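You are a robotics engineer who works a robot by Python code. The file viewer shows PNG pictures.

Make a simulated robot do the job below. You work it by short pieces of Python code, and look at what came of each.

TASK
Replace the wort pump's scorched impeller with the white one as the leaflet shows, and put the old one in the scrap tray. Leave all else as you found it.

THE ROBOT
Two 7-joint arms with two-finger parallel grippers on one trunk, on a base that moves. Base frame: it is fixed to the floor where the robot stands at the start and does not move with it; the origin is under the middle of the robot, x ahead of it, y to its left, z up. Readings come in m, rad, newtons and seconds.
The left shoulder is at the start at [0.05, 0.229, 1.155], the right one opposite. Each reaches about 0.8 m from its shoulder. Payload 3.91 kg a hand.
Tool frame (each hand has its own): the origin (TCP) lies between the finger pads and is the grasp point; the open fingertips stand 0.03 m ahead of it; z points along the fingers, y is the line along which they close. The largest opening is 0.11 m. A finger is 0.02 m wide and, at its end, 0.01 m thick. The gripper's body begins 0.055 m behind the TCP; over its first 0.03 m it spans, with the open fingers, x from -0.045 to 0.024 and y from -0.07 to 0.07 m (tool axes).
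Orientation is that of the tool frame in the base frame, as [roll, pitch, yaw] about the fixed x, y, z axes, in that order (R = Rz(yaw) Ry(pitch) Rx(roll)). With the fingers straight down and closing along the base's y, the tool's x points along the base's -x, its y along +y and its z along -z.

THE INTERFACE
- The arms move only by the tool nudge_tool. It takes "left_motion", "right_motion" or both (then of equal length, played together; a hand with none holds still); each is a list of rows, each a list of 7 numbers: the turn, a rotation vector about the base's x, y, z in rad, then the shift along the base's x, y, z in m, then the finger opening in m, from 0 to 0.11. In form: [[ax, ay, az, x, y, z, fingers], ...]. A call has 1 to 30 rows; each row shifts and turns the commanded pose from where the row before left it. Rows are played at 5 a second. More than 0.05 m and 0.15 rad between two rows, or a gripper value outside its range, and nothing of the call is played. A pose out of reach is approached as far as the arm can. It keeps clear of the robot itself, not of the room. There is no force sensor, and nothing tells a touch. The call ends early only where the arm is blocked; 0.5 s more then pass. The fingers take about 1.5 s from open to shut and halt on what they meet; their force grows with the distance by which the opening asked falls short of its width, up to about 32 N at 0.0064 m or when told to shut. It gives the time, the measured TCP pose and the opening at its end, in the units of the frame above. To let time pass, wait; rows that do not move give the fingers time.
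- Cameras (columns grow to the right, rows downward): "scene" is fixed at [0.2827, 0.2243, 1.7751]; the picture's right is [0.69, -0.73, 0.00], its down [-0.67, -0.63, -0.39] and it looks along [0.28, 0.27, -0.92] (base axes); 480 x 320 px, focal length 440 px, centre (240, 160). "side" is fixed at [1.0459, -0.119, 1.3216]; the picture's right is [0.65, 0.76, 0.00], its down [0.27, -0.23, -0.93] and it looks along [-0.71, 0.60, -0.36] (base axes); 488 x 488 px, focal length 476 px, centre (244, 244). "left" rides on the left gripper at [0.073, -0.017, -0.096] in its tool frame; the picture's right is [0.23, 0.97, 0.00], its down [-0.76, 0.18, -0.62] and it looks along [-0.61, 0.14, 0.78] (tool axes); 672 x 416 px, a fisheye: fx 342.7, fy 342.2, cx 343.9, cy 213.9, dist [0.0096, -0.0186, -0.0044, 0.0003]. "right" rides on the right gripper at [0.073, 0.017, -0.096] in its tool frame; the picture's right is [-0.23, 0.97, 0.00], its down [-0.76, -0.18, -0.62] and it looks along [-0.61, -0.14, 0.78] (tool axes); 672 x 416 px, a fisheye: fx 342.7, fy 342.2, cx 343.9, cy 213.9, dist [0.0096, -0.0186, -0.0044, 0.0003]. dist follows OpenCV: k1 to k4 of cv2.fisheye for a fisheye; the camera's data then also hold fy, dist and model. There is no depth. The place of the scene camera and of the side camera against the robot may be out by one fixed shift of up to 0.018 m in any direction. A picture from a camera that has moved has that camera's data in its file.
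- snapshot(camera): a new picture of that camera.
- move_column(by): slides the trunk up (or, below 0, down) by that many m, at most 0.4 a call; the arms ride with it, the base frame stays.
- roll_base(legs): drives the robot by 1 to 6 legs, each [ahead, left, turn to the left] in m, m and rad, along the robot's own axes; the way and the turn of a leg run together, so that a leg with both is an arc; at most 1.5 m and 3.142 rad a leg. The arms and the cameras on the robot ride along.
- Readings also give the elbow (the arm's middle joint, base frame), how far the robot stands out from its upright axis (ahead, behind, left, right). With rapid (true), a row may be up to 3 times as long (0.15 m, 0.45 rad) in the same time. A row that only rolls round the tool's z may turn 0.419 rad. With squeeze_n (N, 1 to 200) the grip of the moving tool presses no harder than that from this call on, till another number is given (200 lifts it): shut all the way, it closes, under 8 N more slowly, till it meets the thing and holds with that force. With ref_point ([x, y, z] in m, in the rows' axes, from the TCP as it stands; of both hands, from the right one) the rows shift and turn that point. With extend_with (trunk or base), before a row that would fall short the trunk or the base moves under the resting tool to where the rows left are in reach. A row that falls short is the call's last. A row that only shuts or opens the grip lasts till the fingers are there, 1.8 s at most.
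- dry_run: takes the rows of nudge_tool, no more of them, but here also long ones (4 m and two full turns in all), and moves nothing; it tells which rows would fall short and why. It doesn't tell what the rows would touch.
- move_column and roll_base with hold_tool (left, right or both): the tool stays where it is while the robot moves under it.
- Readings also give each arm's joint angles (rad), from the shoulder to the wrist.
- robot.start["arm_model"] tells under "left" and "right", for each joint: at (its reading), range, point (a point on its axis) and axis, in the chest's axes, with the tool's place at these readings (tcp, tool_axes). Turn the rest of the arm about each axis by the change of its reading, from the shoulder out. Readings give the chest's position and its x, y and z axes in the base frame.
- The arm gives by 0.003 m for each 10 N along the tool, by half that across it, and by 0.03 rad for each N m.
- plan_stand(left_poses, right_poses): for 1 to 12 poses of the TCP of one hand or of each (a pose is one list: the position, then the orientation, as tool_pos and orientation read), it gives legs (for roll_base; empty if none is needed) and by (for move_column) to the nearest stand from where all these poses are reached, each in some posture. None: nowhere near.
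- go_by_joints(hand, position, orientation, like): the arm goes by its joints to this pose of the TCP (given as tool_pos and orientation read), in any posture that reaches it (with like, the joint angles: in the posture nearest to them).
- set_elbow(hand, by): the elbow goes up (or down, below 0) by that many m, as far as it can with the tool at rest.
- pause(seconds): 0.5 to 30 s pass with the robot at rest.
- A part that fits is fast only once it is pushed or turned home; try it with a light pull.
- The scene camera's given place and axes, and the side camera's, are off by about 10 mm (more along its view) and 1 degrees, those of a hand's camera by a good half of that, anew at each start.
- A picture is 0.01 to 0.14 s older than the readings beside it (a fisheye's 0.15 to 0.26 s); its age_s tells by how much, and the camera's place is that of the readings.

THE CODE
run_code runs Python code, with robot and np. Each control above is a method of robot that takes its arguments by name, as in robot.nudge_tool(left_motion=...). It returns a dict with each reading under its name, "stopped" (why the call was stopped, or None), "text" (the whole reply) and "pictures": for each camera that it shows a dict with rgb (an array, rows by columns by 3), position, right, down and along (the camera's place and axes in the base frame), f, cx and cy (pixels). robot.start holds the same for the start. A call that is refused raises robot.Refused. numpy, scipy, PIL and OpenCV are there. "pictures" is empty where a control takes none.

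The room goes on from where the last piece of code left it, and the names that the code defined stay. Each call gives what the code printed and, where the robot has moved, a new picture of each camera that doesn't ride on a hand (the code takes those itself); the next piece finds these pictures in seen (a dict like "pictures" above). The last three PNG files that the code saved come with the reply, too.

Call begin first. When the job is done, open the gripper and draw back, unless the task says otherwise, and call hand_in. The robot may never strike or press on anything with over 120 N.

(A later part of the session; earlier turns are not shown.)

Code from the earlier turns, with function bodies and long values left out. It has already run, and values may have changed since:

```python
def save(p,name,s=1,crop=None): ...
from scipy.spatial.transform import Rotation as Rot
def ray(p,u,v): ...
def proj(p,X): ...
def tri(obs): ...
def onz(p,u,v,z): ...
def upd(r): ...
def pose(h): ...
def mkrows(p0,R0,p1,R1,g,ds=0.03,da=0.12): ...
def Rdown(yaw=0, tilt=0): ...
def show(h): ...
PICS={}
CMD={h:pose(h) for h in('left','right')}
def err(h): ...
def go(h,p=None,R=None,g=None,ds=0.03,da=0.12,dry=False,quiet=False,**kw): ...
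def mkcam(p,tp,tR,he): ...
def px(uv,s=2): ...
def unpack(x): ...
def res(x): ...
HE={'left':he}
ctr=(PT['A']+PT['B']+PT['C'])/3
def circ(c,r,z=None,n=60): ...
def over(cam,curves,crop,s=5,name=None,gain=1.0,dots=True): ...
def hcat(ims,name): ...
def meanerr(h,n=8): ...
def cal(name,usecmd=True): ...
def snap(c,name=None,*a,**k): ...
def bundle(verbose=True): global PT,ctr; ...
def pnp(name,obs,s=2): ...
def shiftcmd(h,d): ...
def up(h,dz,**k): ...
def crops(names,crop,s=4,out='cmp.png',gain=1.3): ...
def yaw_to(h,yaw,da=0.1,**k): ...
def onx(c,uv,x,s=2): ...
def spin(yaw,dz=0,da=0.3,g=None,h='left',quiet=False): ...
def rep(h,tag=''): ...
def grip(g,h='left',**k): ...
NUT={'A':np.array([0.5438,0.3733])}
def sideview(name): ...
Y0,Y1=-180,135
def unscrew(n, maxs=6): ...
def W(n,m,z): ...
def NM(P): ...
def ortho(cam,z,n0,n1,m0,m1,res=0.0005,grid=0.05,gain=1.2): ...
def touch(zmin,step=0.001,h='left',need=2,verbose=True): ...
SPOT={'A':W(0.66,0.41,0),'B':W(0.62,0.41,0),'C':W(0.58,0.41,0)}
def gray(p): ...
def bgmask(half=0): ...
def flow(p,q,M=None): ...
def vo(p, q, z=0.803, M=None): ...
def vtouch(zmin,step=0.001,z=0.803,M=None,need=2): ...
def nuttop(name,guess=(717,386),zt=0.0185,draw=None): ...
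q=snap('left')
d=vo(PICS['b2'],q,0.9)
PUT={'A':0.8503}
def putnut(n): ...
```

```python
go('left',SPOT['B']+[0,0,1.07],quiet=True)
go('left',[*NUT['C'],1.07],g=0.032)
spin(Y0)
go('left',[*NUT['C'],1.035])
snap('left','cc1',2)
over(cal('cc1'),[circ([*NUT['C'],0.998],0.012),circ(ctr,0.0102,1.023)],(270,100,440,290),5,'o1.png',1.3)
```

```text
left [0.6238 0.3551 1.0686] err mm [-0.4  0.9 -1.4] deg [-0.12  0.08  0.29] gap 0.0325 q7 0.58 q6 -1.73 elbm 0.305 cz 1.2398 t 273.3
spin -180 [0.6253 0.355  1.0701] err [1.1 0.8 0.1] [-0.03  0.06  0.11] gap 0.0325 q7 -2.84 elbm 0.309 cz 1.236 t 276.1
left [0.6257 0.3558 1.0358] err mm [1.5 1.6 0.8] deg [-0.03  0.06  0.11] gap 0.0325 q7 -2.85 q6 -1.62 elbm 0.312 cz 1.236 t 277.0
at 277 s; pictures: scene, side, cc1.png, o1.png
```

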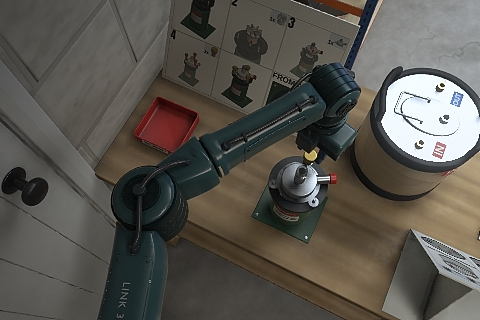

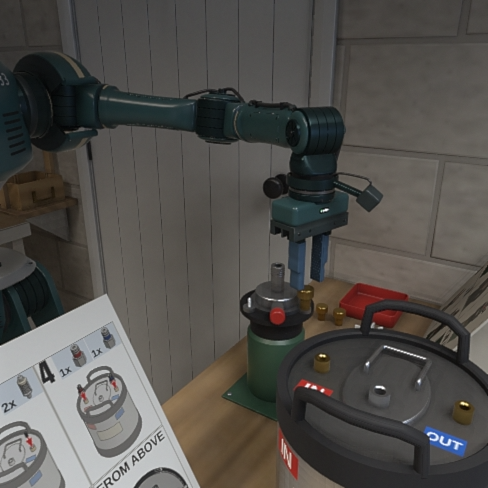

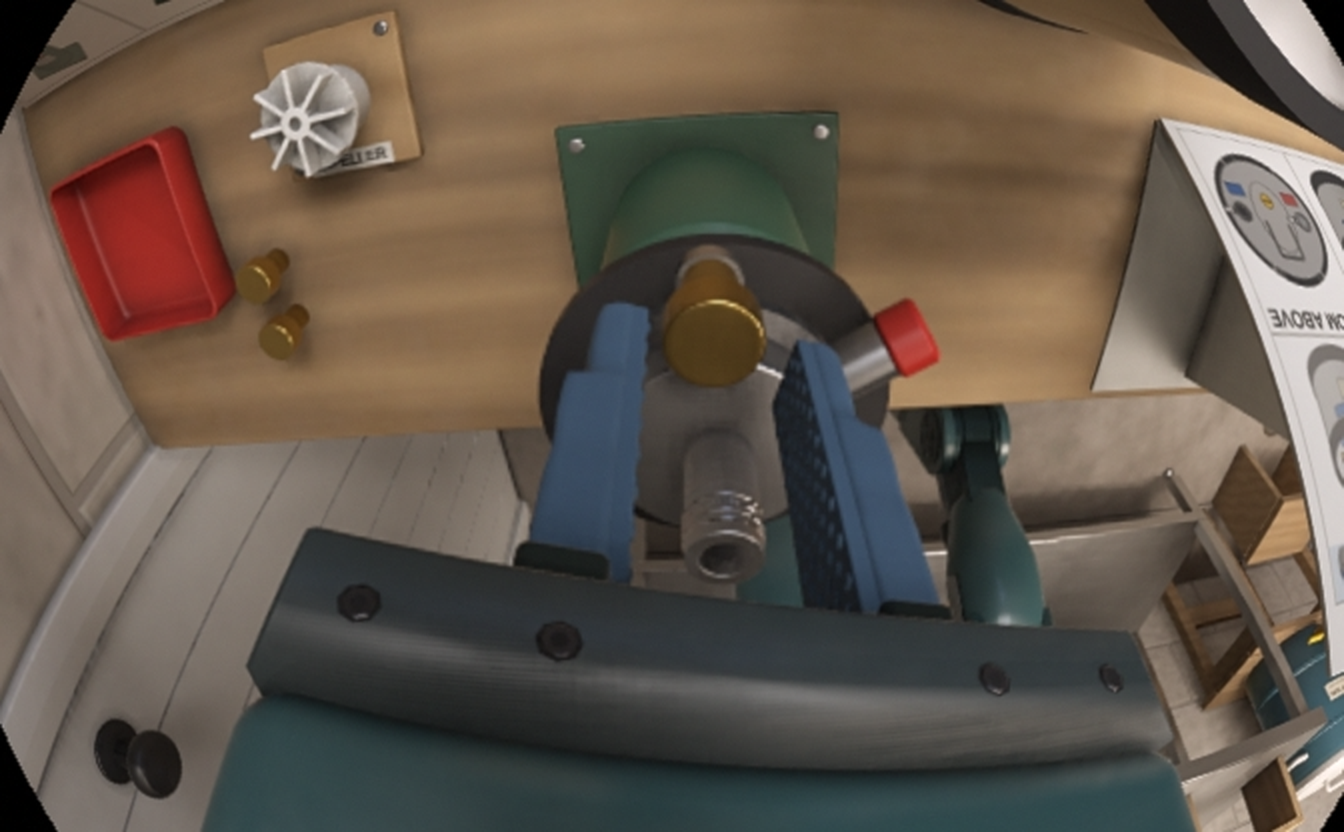

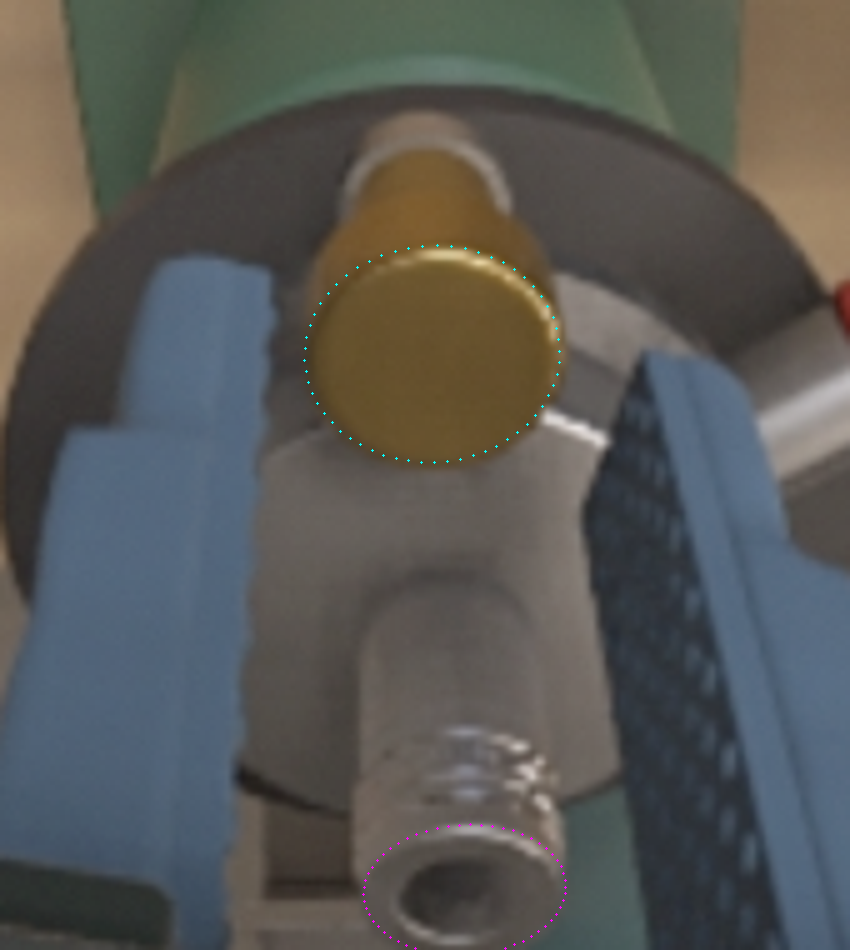

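```python
fr=unscrew('C',7)
snap('left','cc2',2)
if fr:
    up('left',0.002);q=snap('left');d=vo(PICS['cc2'],q,0.9);print(d)
    if d[2]>0.8:
        up('left',0.004,ds=0.002)
        if err('left')[0][2]>-3.5:
            up('left',0.024,ds=0.004);snap('left','cc3',2)
    else: up('left',-0.005)
```

```text
C turns 0.88 z 1.0166 1.0163 err [ 0.4  0.5 -1.7] pull [0.1 0.  0. ] gap 0.0237 0.0237 t 284.5
C turns 1.75 z 1.0167 1.018 err [-0.5  0.  -0.6] pull [ 0.  -0.1  0. ] gap 0.0237 0.0237 t 296.4
C turns 2.62 z 1.0168 1.0174 err [ 0.1  1.6 -1.8] pull [0. 0. 0.] gap 0.0239 0.0239 t 308.4
C turns 3.50 z 1.0172 1.0192 err [ 1.   1.  -0.6] pull [0.1 0.  0. ] gap 0.0237 0.0237 t 320.2
C turns 4.38 z 1.0179 1.019 err [-0.2  1.6 -1.5] pull [ 0.1 -0.4  2.5] gap 0.0238 0.0238 t 332.5
FREE?
left [0.6241 0.3557 1.022 ] err mm [-0.1  1.5 -3.4] deg [-0.06  0.06  0.31] gap 0.0238 q7 2.62 q6 -1.72 elbm 0.300 cz 1.2373 t 333.5
[0.0333 0.1585 0.6115]
left [0.6242 0.3554 1.018 ] err mm [ 0.   1.2 -2.5] deg [-0.06  0.06  0.31] gap 0.0238 q7 2.62 q6 -1.71 elbm 0.302 cz 1.2373 t 334.6
at 335 s; pictures: scene, side, cc2.png
```

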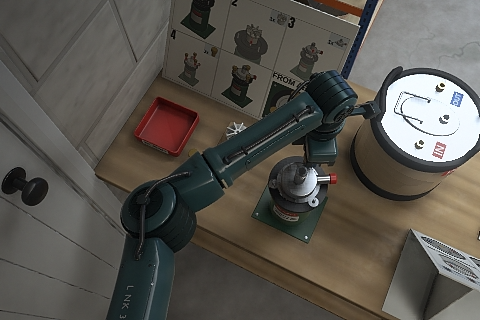

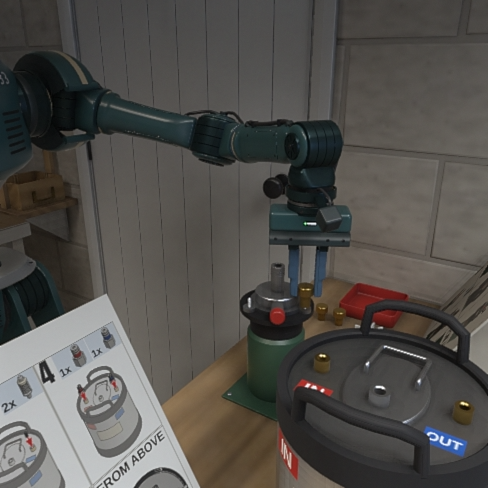

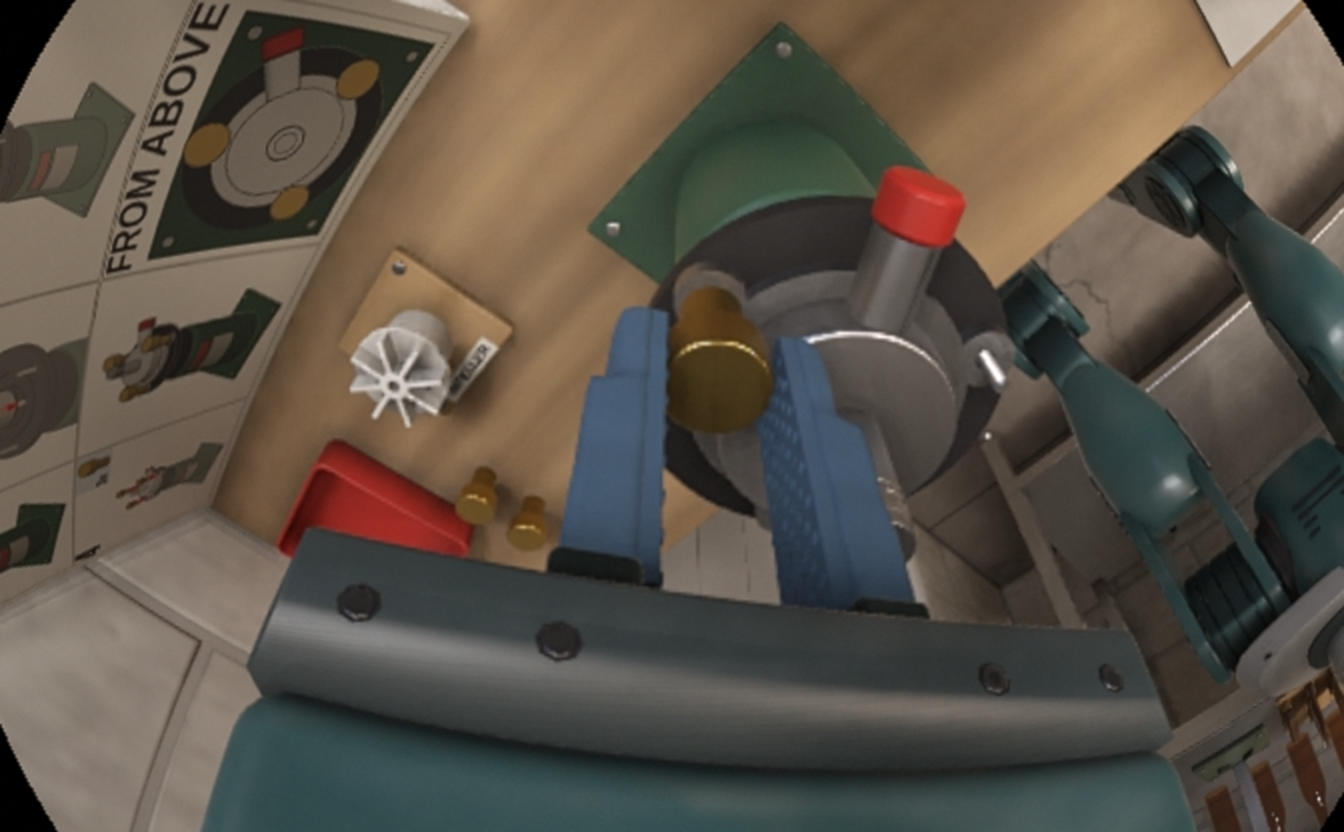

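```python
for i in range(4):
    up('left',0.003,ds=0.003)
    if err('left')[0][2]<-4.5: print('stuck');break
else:
    up('left',0.022,ds=0.004);snap('left','cc3',2)
```

```text
left [0.6244 0.3548 1.0226] err mm [ 0.2  0.6 -0.9] deg [-0.06  0.06  0.31] gap 0.0238 q7 2.62 q6 -1.72 elbm 0.303 cz 1.2373 t 335.0
left [0.6242 0.3551 1.0248] err mm [ 0.   0.9 -1.6] deg [-0.06  0.06  0.31] gap 0.0238 q7 2.63 q6 -1.72 elbm 0.299 cz 1.2373 t 335.7
left [0.6251 0.3565 1.0285] err mm [ 0.9  2.3 -0.9] deg [-0.06  0.06  0.31] gap 0.0238 q7 2.62 q6 -1.73 elbm 0.302 cz 1.2373 t 336.2
left [0.625  0.3546 1.0311] err mm [ 0.8  0.4 -1.3] deg [-0.06  0.06  0.31] gap 0.0238 q7 2.63 q6 -1.73 elbm 0.303 cz 1.2373 t 336.8
left [0.6259 0.3561 1.053 ] err mm [ 1.7  1.9 -1.4] deg [-0.06  0.06  0.31] gap 0.0238 q7 2.63 q6 -1.77 elbm 0.300 cz 1.2373 t 338.3
at 339 s; pictures: scene, side, cc3.png
```

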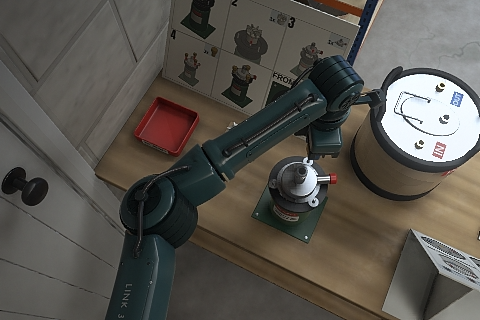

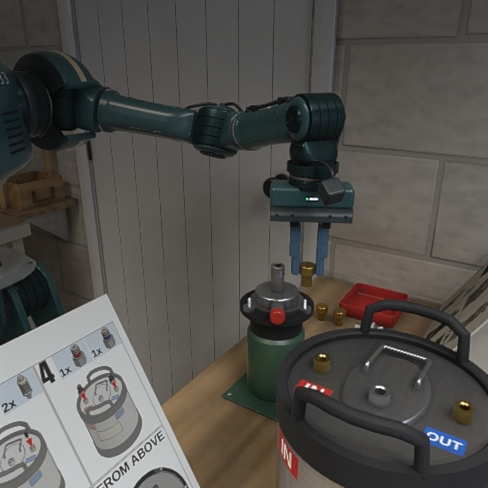

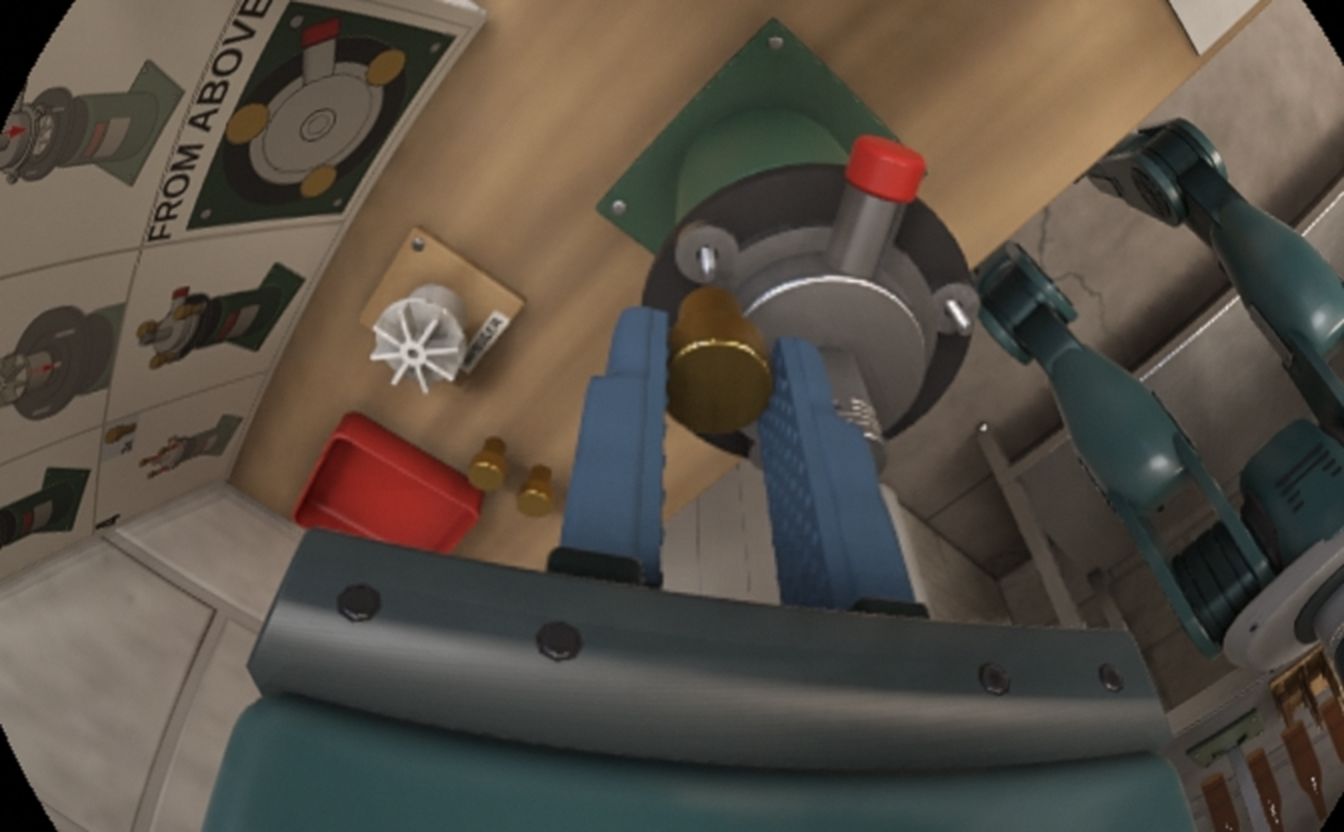

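```python
SPOT['C']=W(0.582,0.405,0)
putnut('C')
```

```text
left [0.4418 0.557  0.9212] err mm [0.7 1.8 1.2] deg [ 0.02 -0.17  0.18] gap 0.0238 q7 0.23 q6 -1.41 elbm 0.454 cz 1.2436 t 345.1
left [0.4408 0.5562 0.8536] err mm [-0.3  1.  -1.4] deg [ 0.02 -0.17  0.18] gap 0.0238 q7 0.20 q6 -1.26 elbm 0.444 cz 1.2442 t 346.7
cmd z 0.8540 read 0.8522 vo [ 0.3  -0.01 -0.63]
cmd z 0.8530 read 0.8518 vo [-0.03  0.23 -1.11]
cmd z 0.8520 read 0.8511 vo [ 0.19 -0.22  0.26]
cmd z 0.8510 read 0.8498 vo [-0.21  0.27 -1.16]
cmd z 0.8500 read 0.8487 vo [-0.37  0.4  -0.97]
cmd z 0.8490 read 0.8496 vo [ 0.39  0.12 -0.54]
cmd z 0.8480 read 0.8496 vo [-0.21  0.    0.08]
cmd z 0.8470 read 0.8496 vo [ 0.41 -0.22 -0.18]
cmd z 0.8460 read 0.8496 vo [-0.33  0.2  -0.03]
{'A': 0.8503, 'B': np.float64(0.8494999999999999), 'C': np.float64(0.8484999999999999)}
left [0.4403 0.5559 0.8887] err mm [-0.8  0.7  0.2] deg [0.13 0.1  0.24] gap 0.0346 q7 0.22 q6 -1.33 elbm 0.450 cz 1.2435 t 360.5
at 361 s; pictures: scene, side, pC1.png, pC2.png, pC3.png
```

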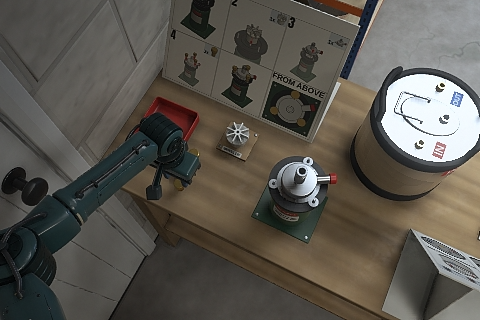

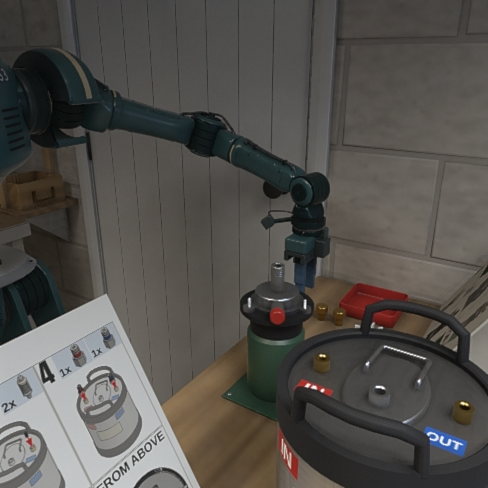

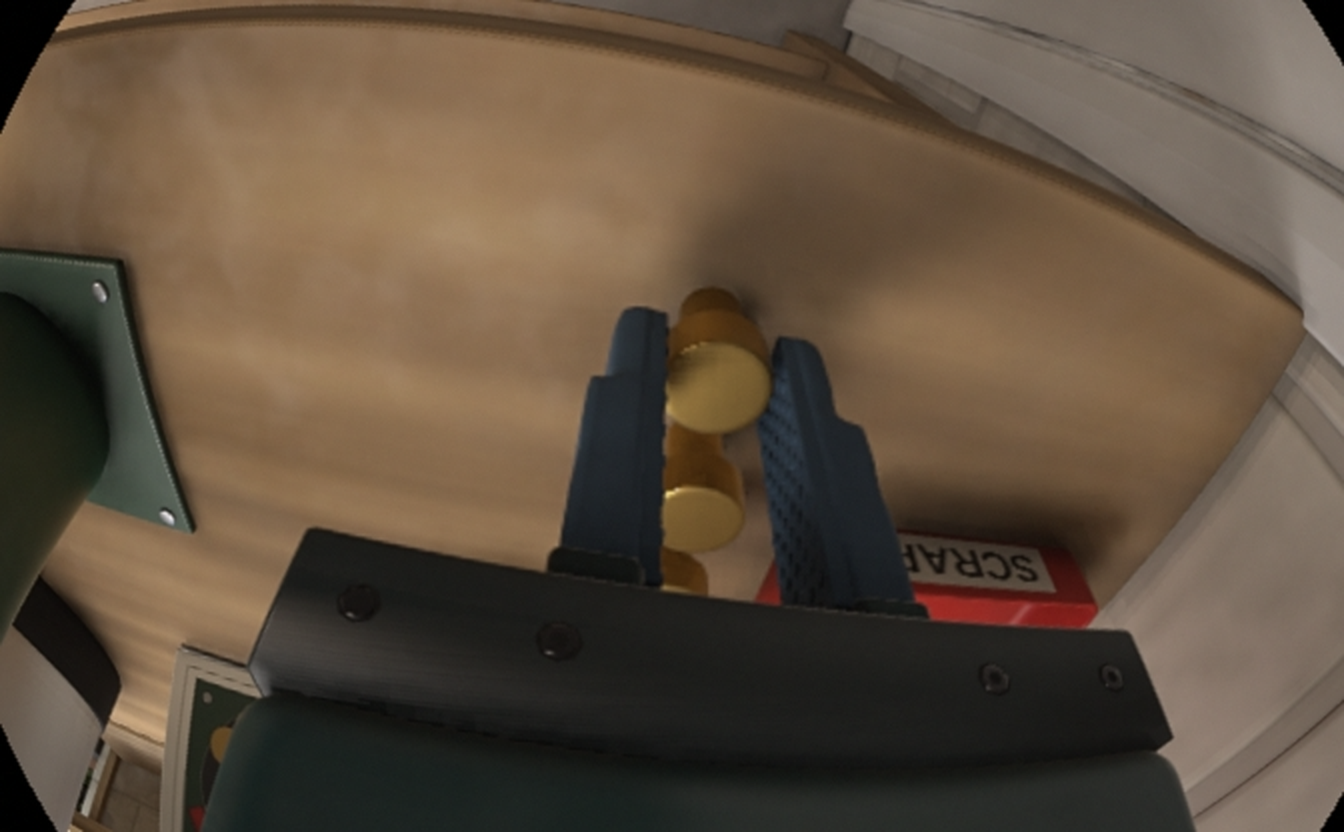

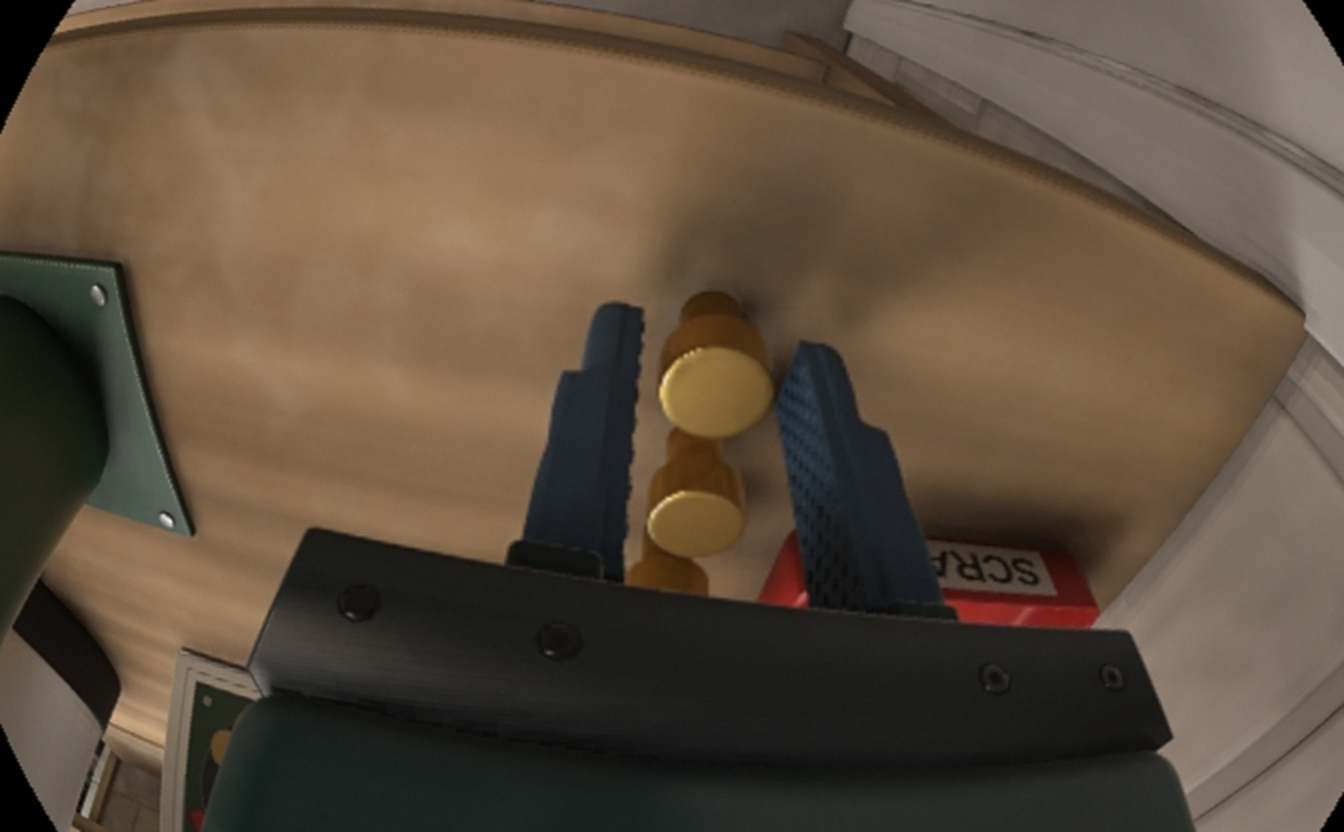

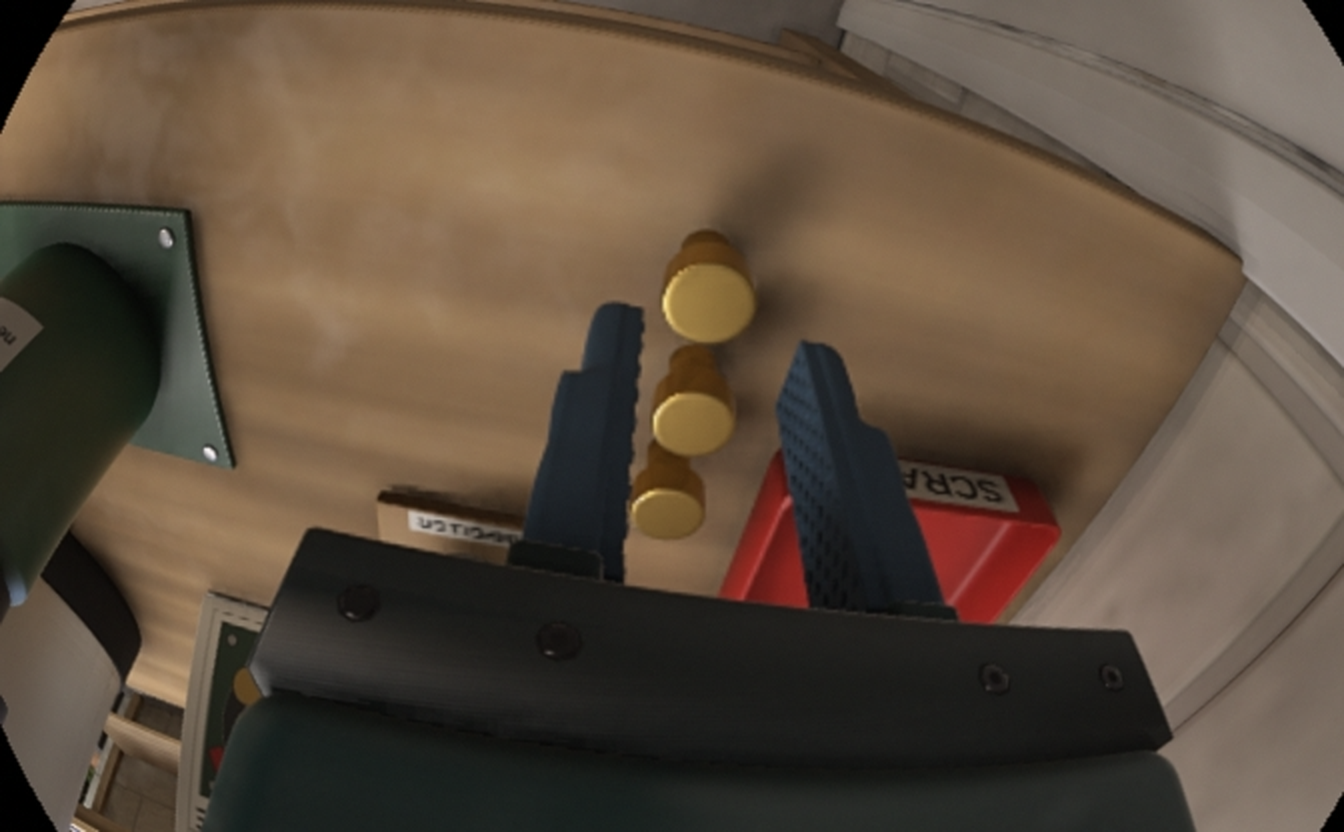

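```python
go('left',SPOT['C']+[0,0,1.08],quiet=True)
CEN=np.array([0.5788,0.3405])
go('left',[*CEN,1.08],g=0.04)
snap('left','k0',2)
go('left',[*CEN,1.018],ds=0.012)
snap('left','k1',2)
```

```text
left [0.5782 0.3416 1.0811] err mm [-0.6  1.1  1.1] deg [0.09 0.21 0.24] gap 0.0405 q7 0.74 q6 -1.81 elbm 0.345 cz 1.2398 t 365.0
left [0.5804 0.3406 1.0163] err mm [ 1.6  0.1 -1.7] deg [0.09 0.21 0.12] gap 0.0405 q7 0.72 q6 -1.70 elbm 0.341 cz 1.2398 t 367.0
at 367 s; pictures: scene, side, k0.png, k1.png
```

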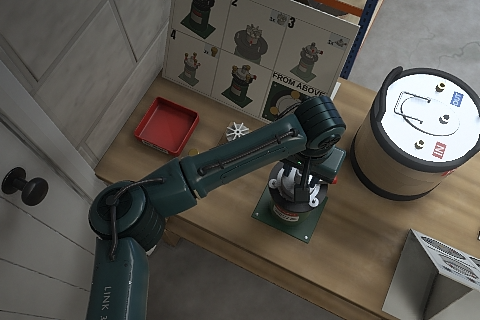

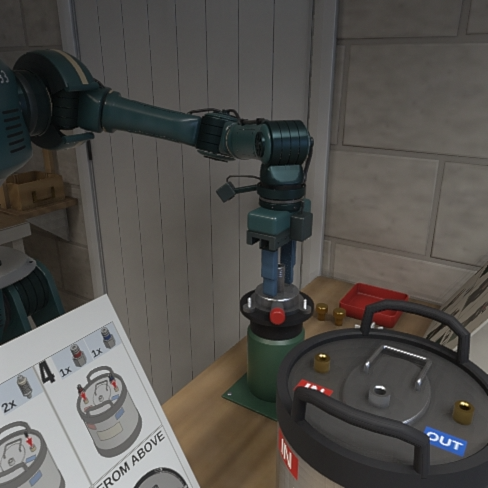

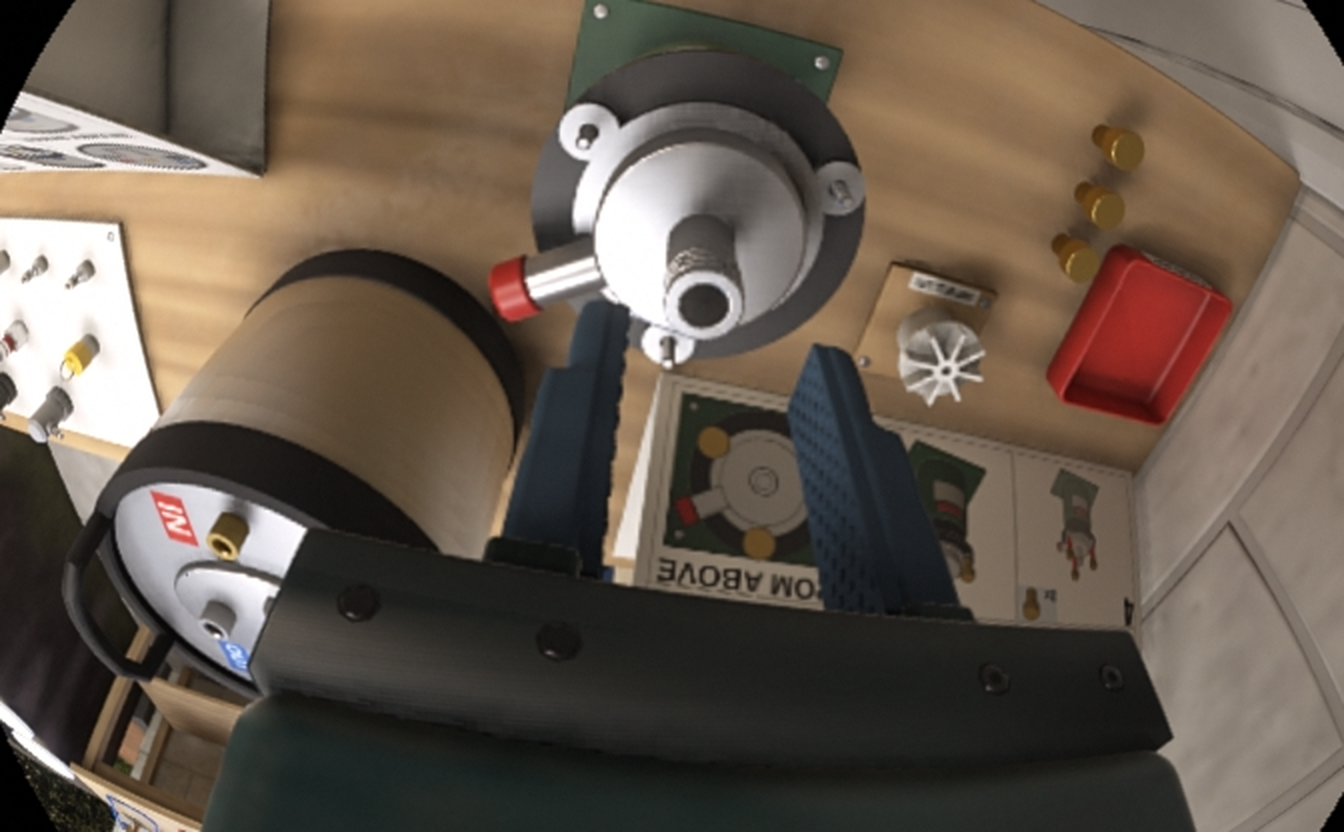

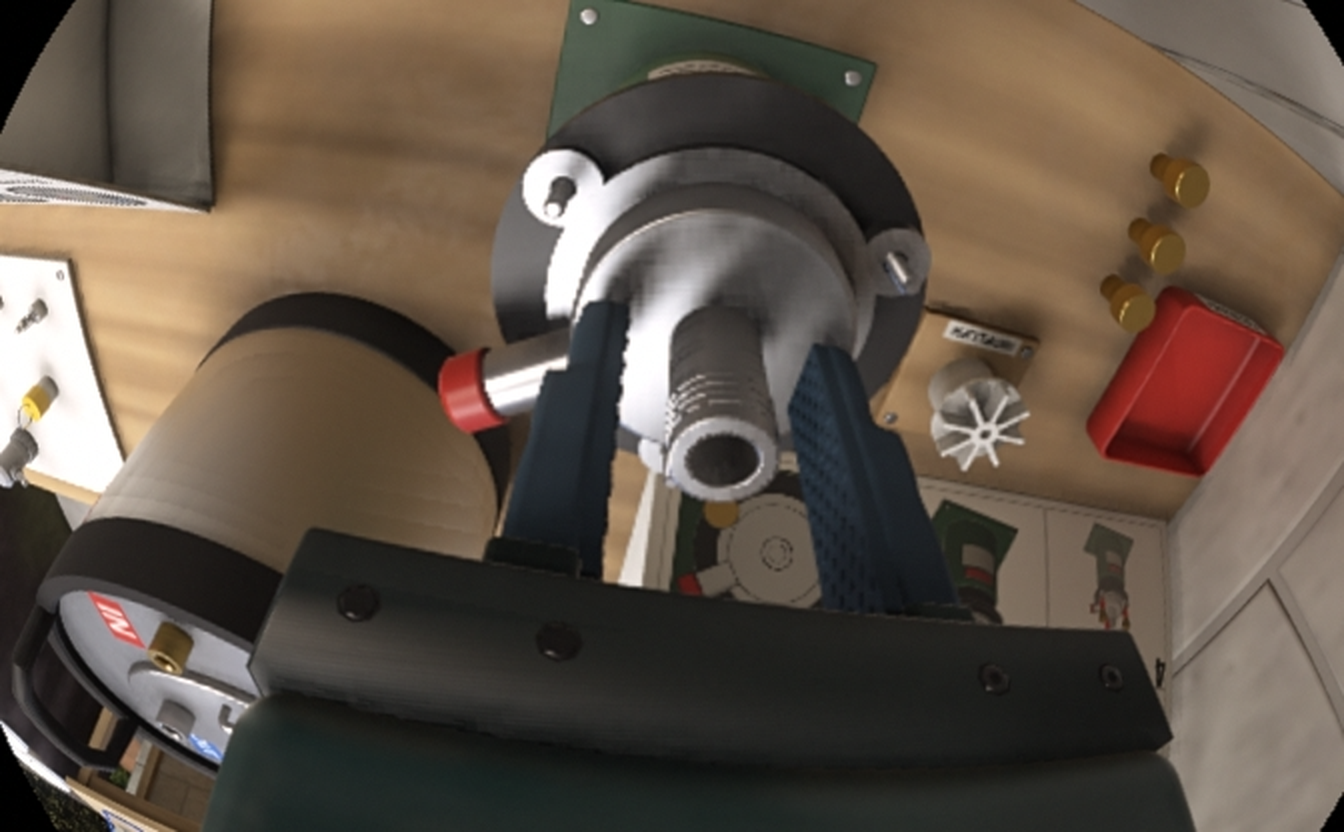

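```python
tc=mkcam(PICS['c1'],np.zeros(3),Rot.identity(),HE['left'])
print('inlet in tool',onz(tc,*px((721,460)),-0.006))
go('left',g=0.0,squeeze_n=15)
go('left',g=0.0,squeeze_n=200)
snap('left','k2',2)
for i in range(6):
    up('left',0.003,ds=0.003)
    if err('left')[0][2]<-5: print('stuck');break
snap('left','k3',2)
```

```text
inlet in tool [ 0.0014 -0.0005 -0.006 ]
left [0.5803 0.3405 1.0166] err mm [ 1.5  0.  -1.4] deg [0.02 0.06 0.12] gap 0.0206 q7 0.72 q6 -1.70 elbm 0.341 cz 1.2398 t 368.9
left [0.5803 0.3405 1.0166] err mm [ 1.5  0.  -1.4] deg [0.02 0.06 0.12] gap 0.0206 q7 0.72 q6 -1.70 elbm 0.341 cz 1.2398 t 369.2
left [0.5791 0.3409 1.0186] err mm [ 0.3  0.4 -2.4] deg [0.13 0.1  0.12] gap 0.0206 q7 0.72 q6 -1.70 elbm 0.341 cz 1.2443 t 370.4
left [0.5799 0.3411 1.0229] err mm [ 1.1  0.6 -1.1] deg [0.09 0.21 0.24] gap 0.0206 q7 0.72 q6 -1.70 elbm 0.340 cz 1.2439 t 370.8
left [0.5781 0.342  1.0257] err mm [-0.7  1.5 -1.3] deg [0.02 0.06 0.12] gap 0.0206 q7 0.72 q6 -1.71 elbm 0.342 cz 1.2439 t 371.5
left [0.5797 0.3418 1.0293] err mm [ 0.9  1.3 -0.7] deg [-0.02  0.17  0.24] gap 0.0206 q7 0.72 q6 -1.72 elbm 0.342 cz 1.2439 t 372.0
left [0.5792 0.3409 1.0322] err mm [ 0.4  0.4 -0.8] deg [0.02 0.06 0.12] gap 0.0206 q7 0.73 q6 -1.72 elbm 0.341 cz 1.2439 t 372.6
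left [0.5791 0.3414 1.036 ] err mm [0.3 0.9 0. ] deg [0.09 0.21 0.24] gap 0.0206 q7 0.72 q6 -1.73 elbm 0.343 cz 1.2439 t 373.1
at 374 s; pictures: scene, side, k2.png, k3.png
```

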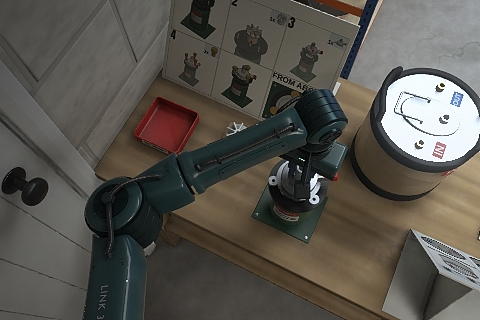

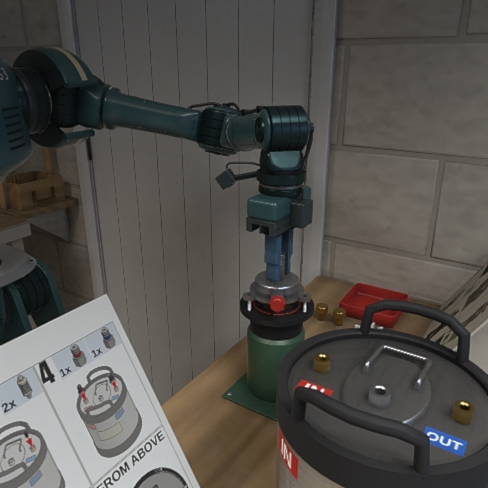

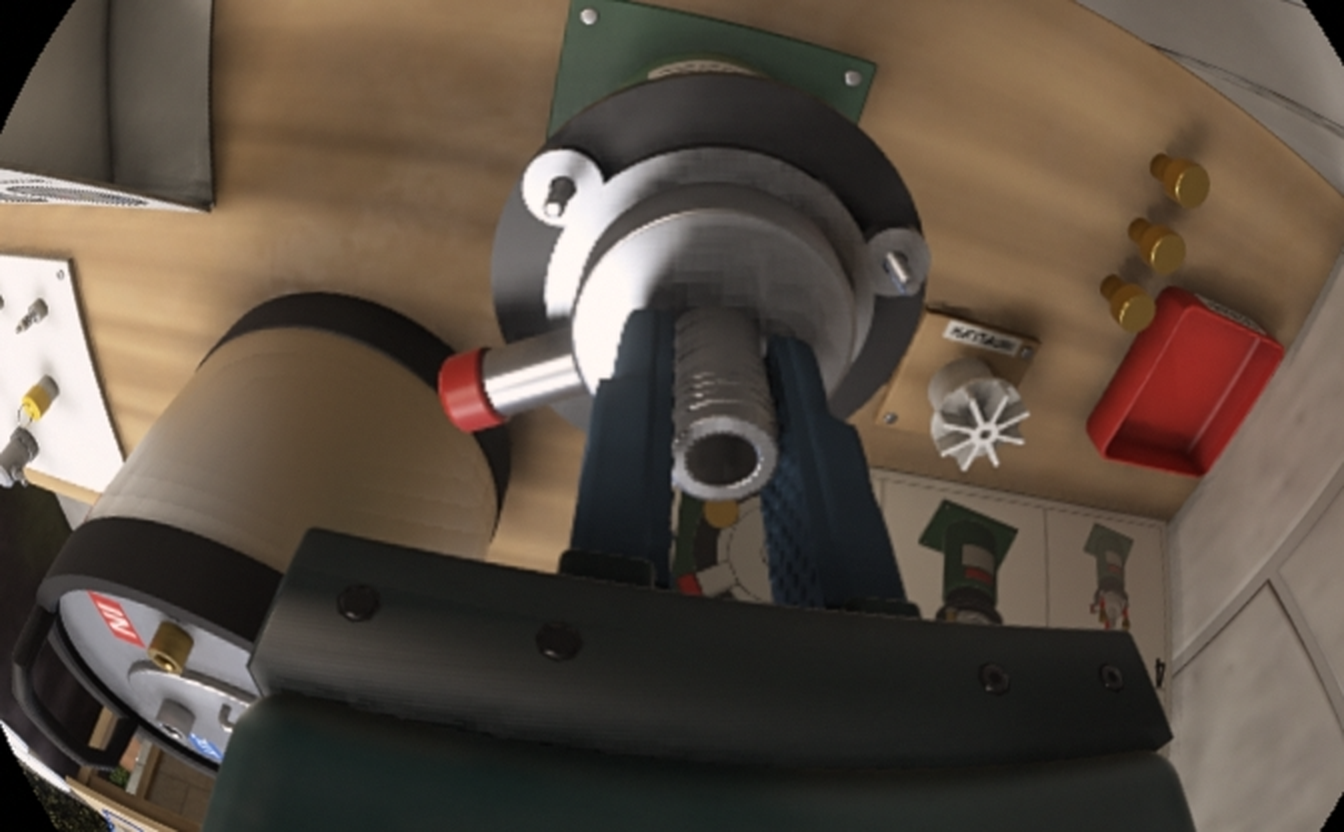

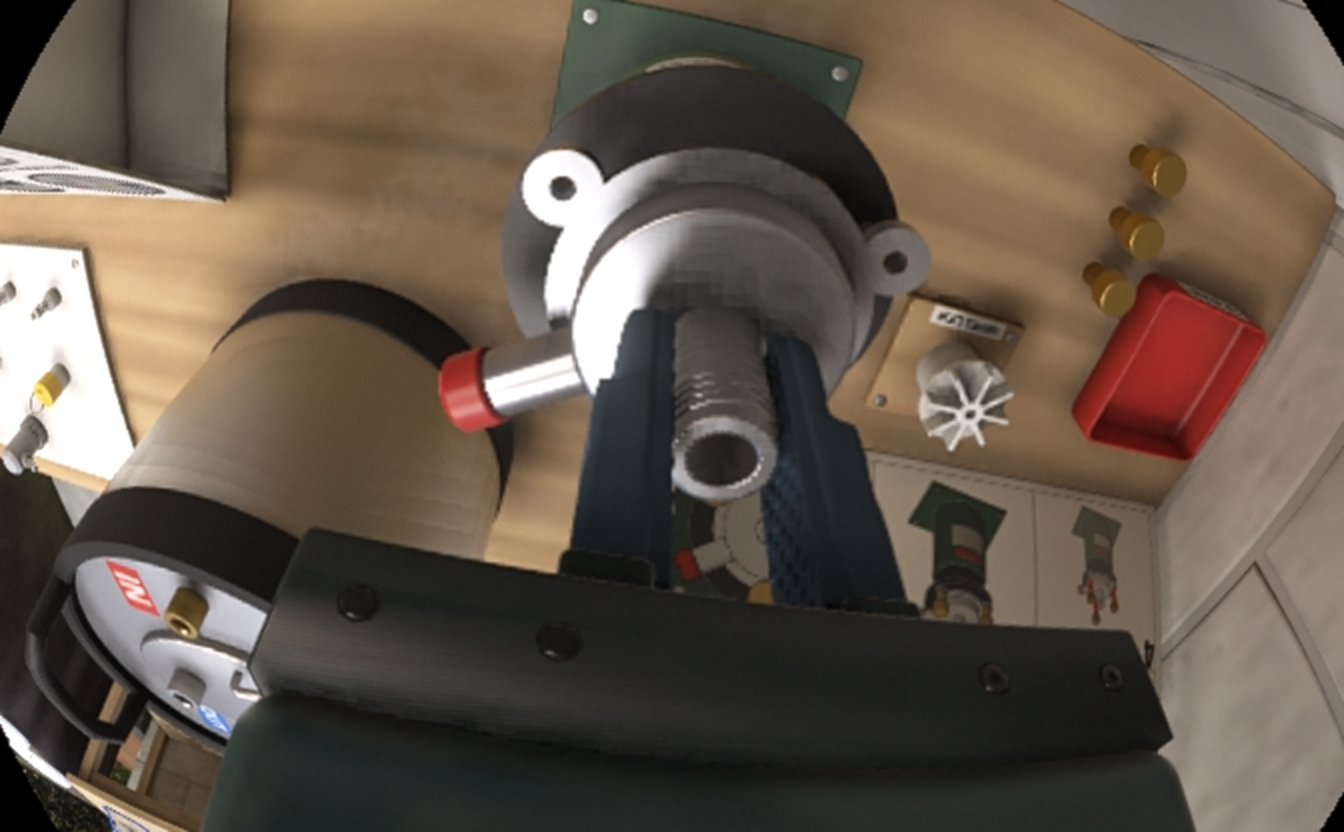

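```python
up('left',0.014,ds=0.004);snap('left','k4',2)
up('left',0.035,ds=0.008)
snap('side','s1',6,crop=(220,190,360,350))
```

```text
left [0.5807 0.3419 1.0503] err mm [1.9 1.4 0.3] deg [-0.02  0.17  0.24] gap 0.0206 q7 0.73 q6 -1.76 elbm 0.336 cz 1.2439 t 374.6
left [0.5791 0.3425 1.0844] err mm [ 0.3  2.  -0.6] deg [-0.02  0.17  0.24] gap 0.0206 q7 0.73 q6 -1.82 elbm 0.338 cz 1.2439 t 376.4
at 377 s; pictures: scene, side, k4.png, s1.png
```

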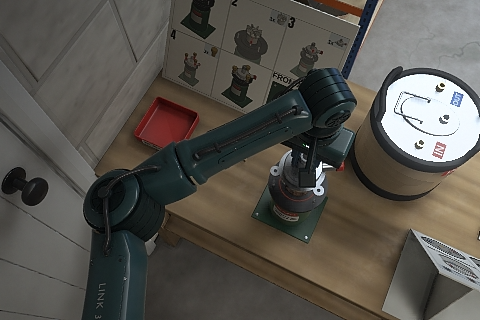

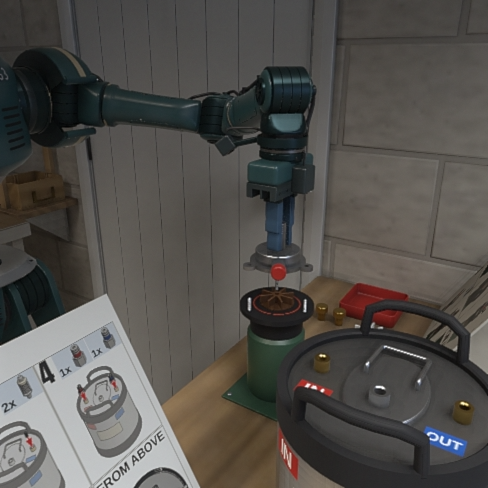

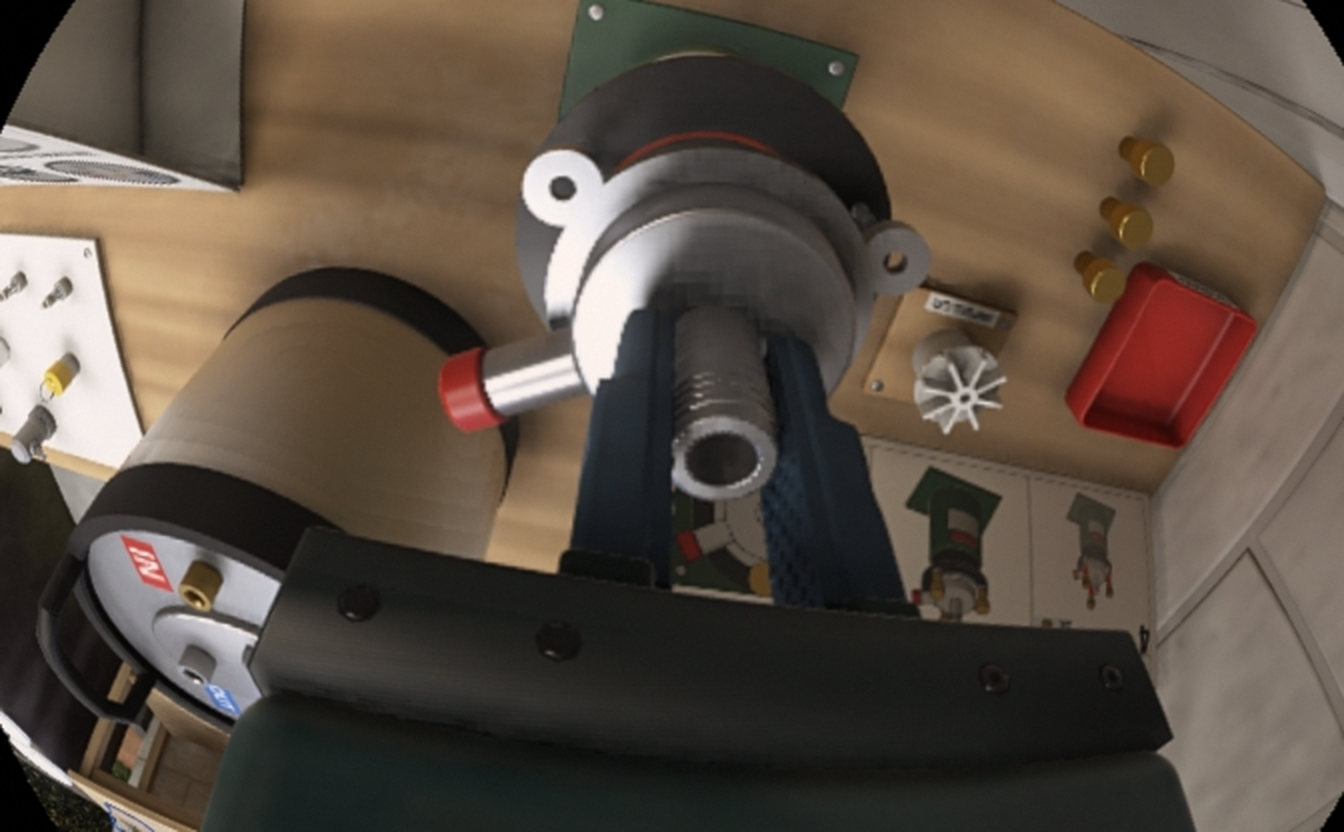

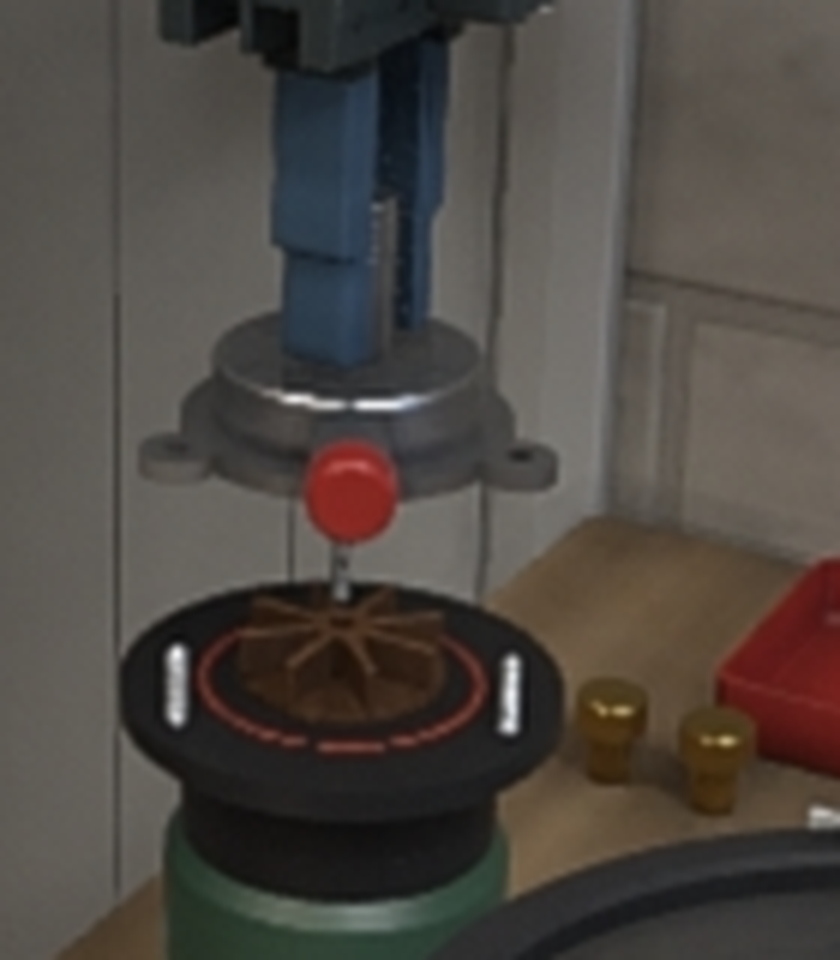

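```python
SPOT['K']=W(0.612,0.315,0)
go('left',SPOT['K']+[0,0,1.085],ds=0.02)
go('left',SPOT['K']+[0,0,0.93],ds=0.02)
snap('left','k5',2)
```

```text
left [0.4953 0.4775 1.0838] err mm [-0.4 -0.1 -1.2] deg [-0.02  0.17  0.12] gap 0.0206 q7 0.48 q6 -1.81 elbm 0.429 cz 1.238 t 379.2
left [0.4968 0.4807 0.9288] err mm [ 1.1  3.1 -1.2] deg [0.09 0.21 0.12] gap 0.0206 q7 0.44 q6 -1.48 elbm 0.423 cz 1.2398 t 381.3
at 382 s; pictures: scene, side, k5.png
```

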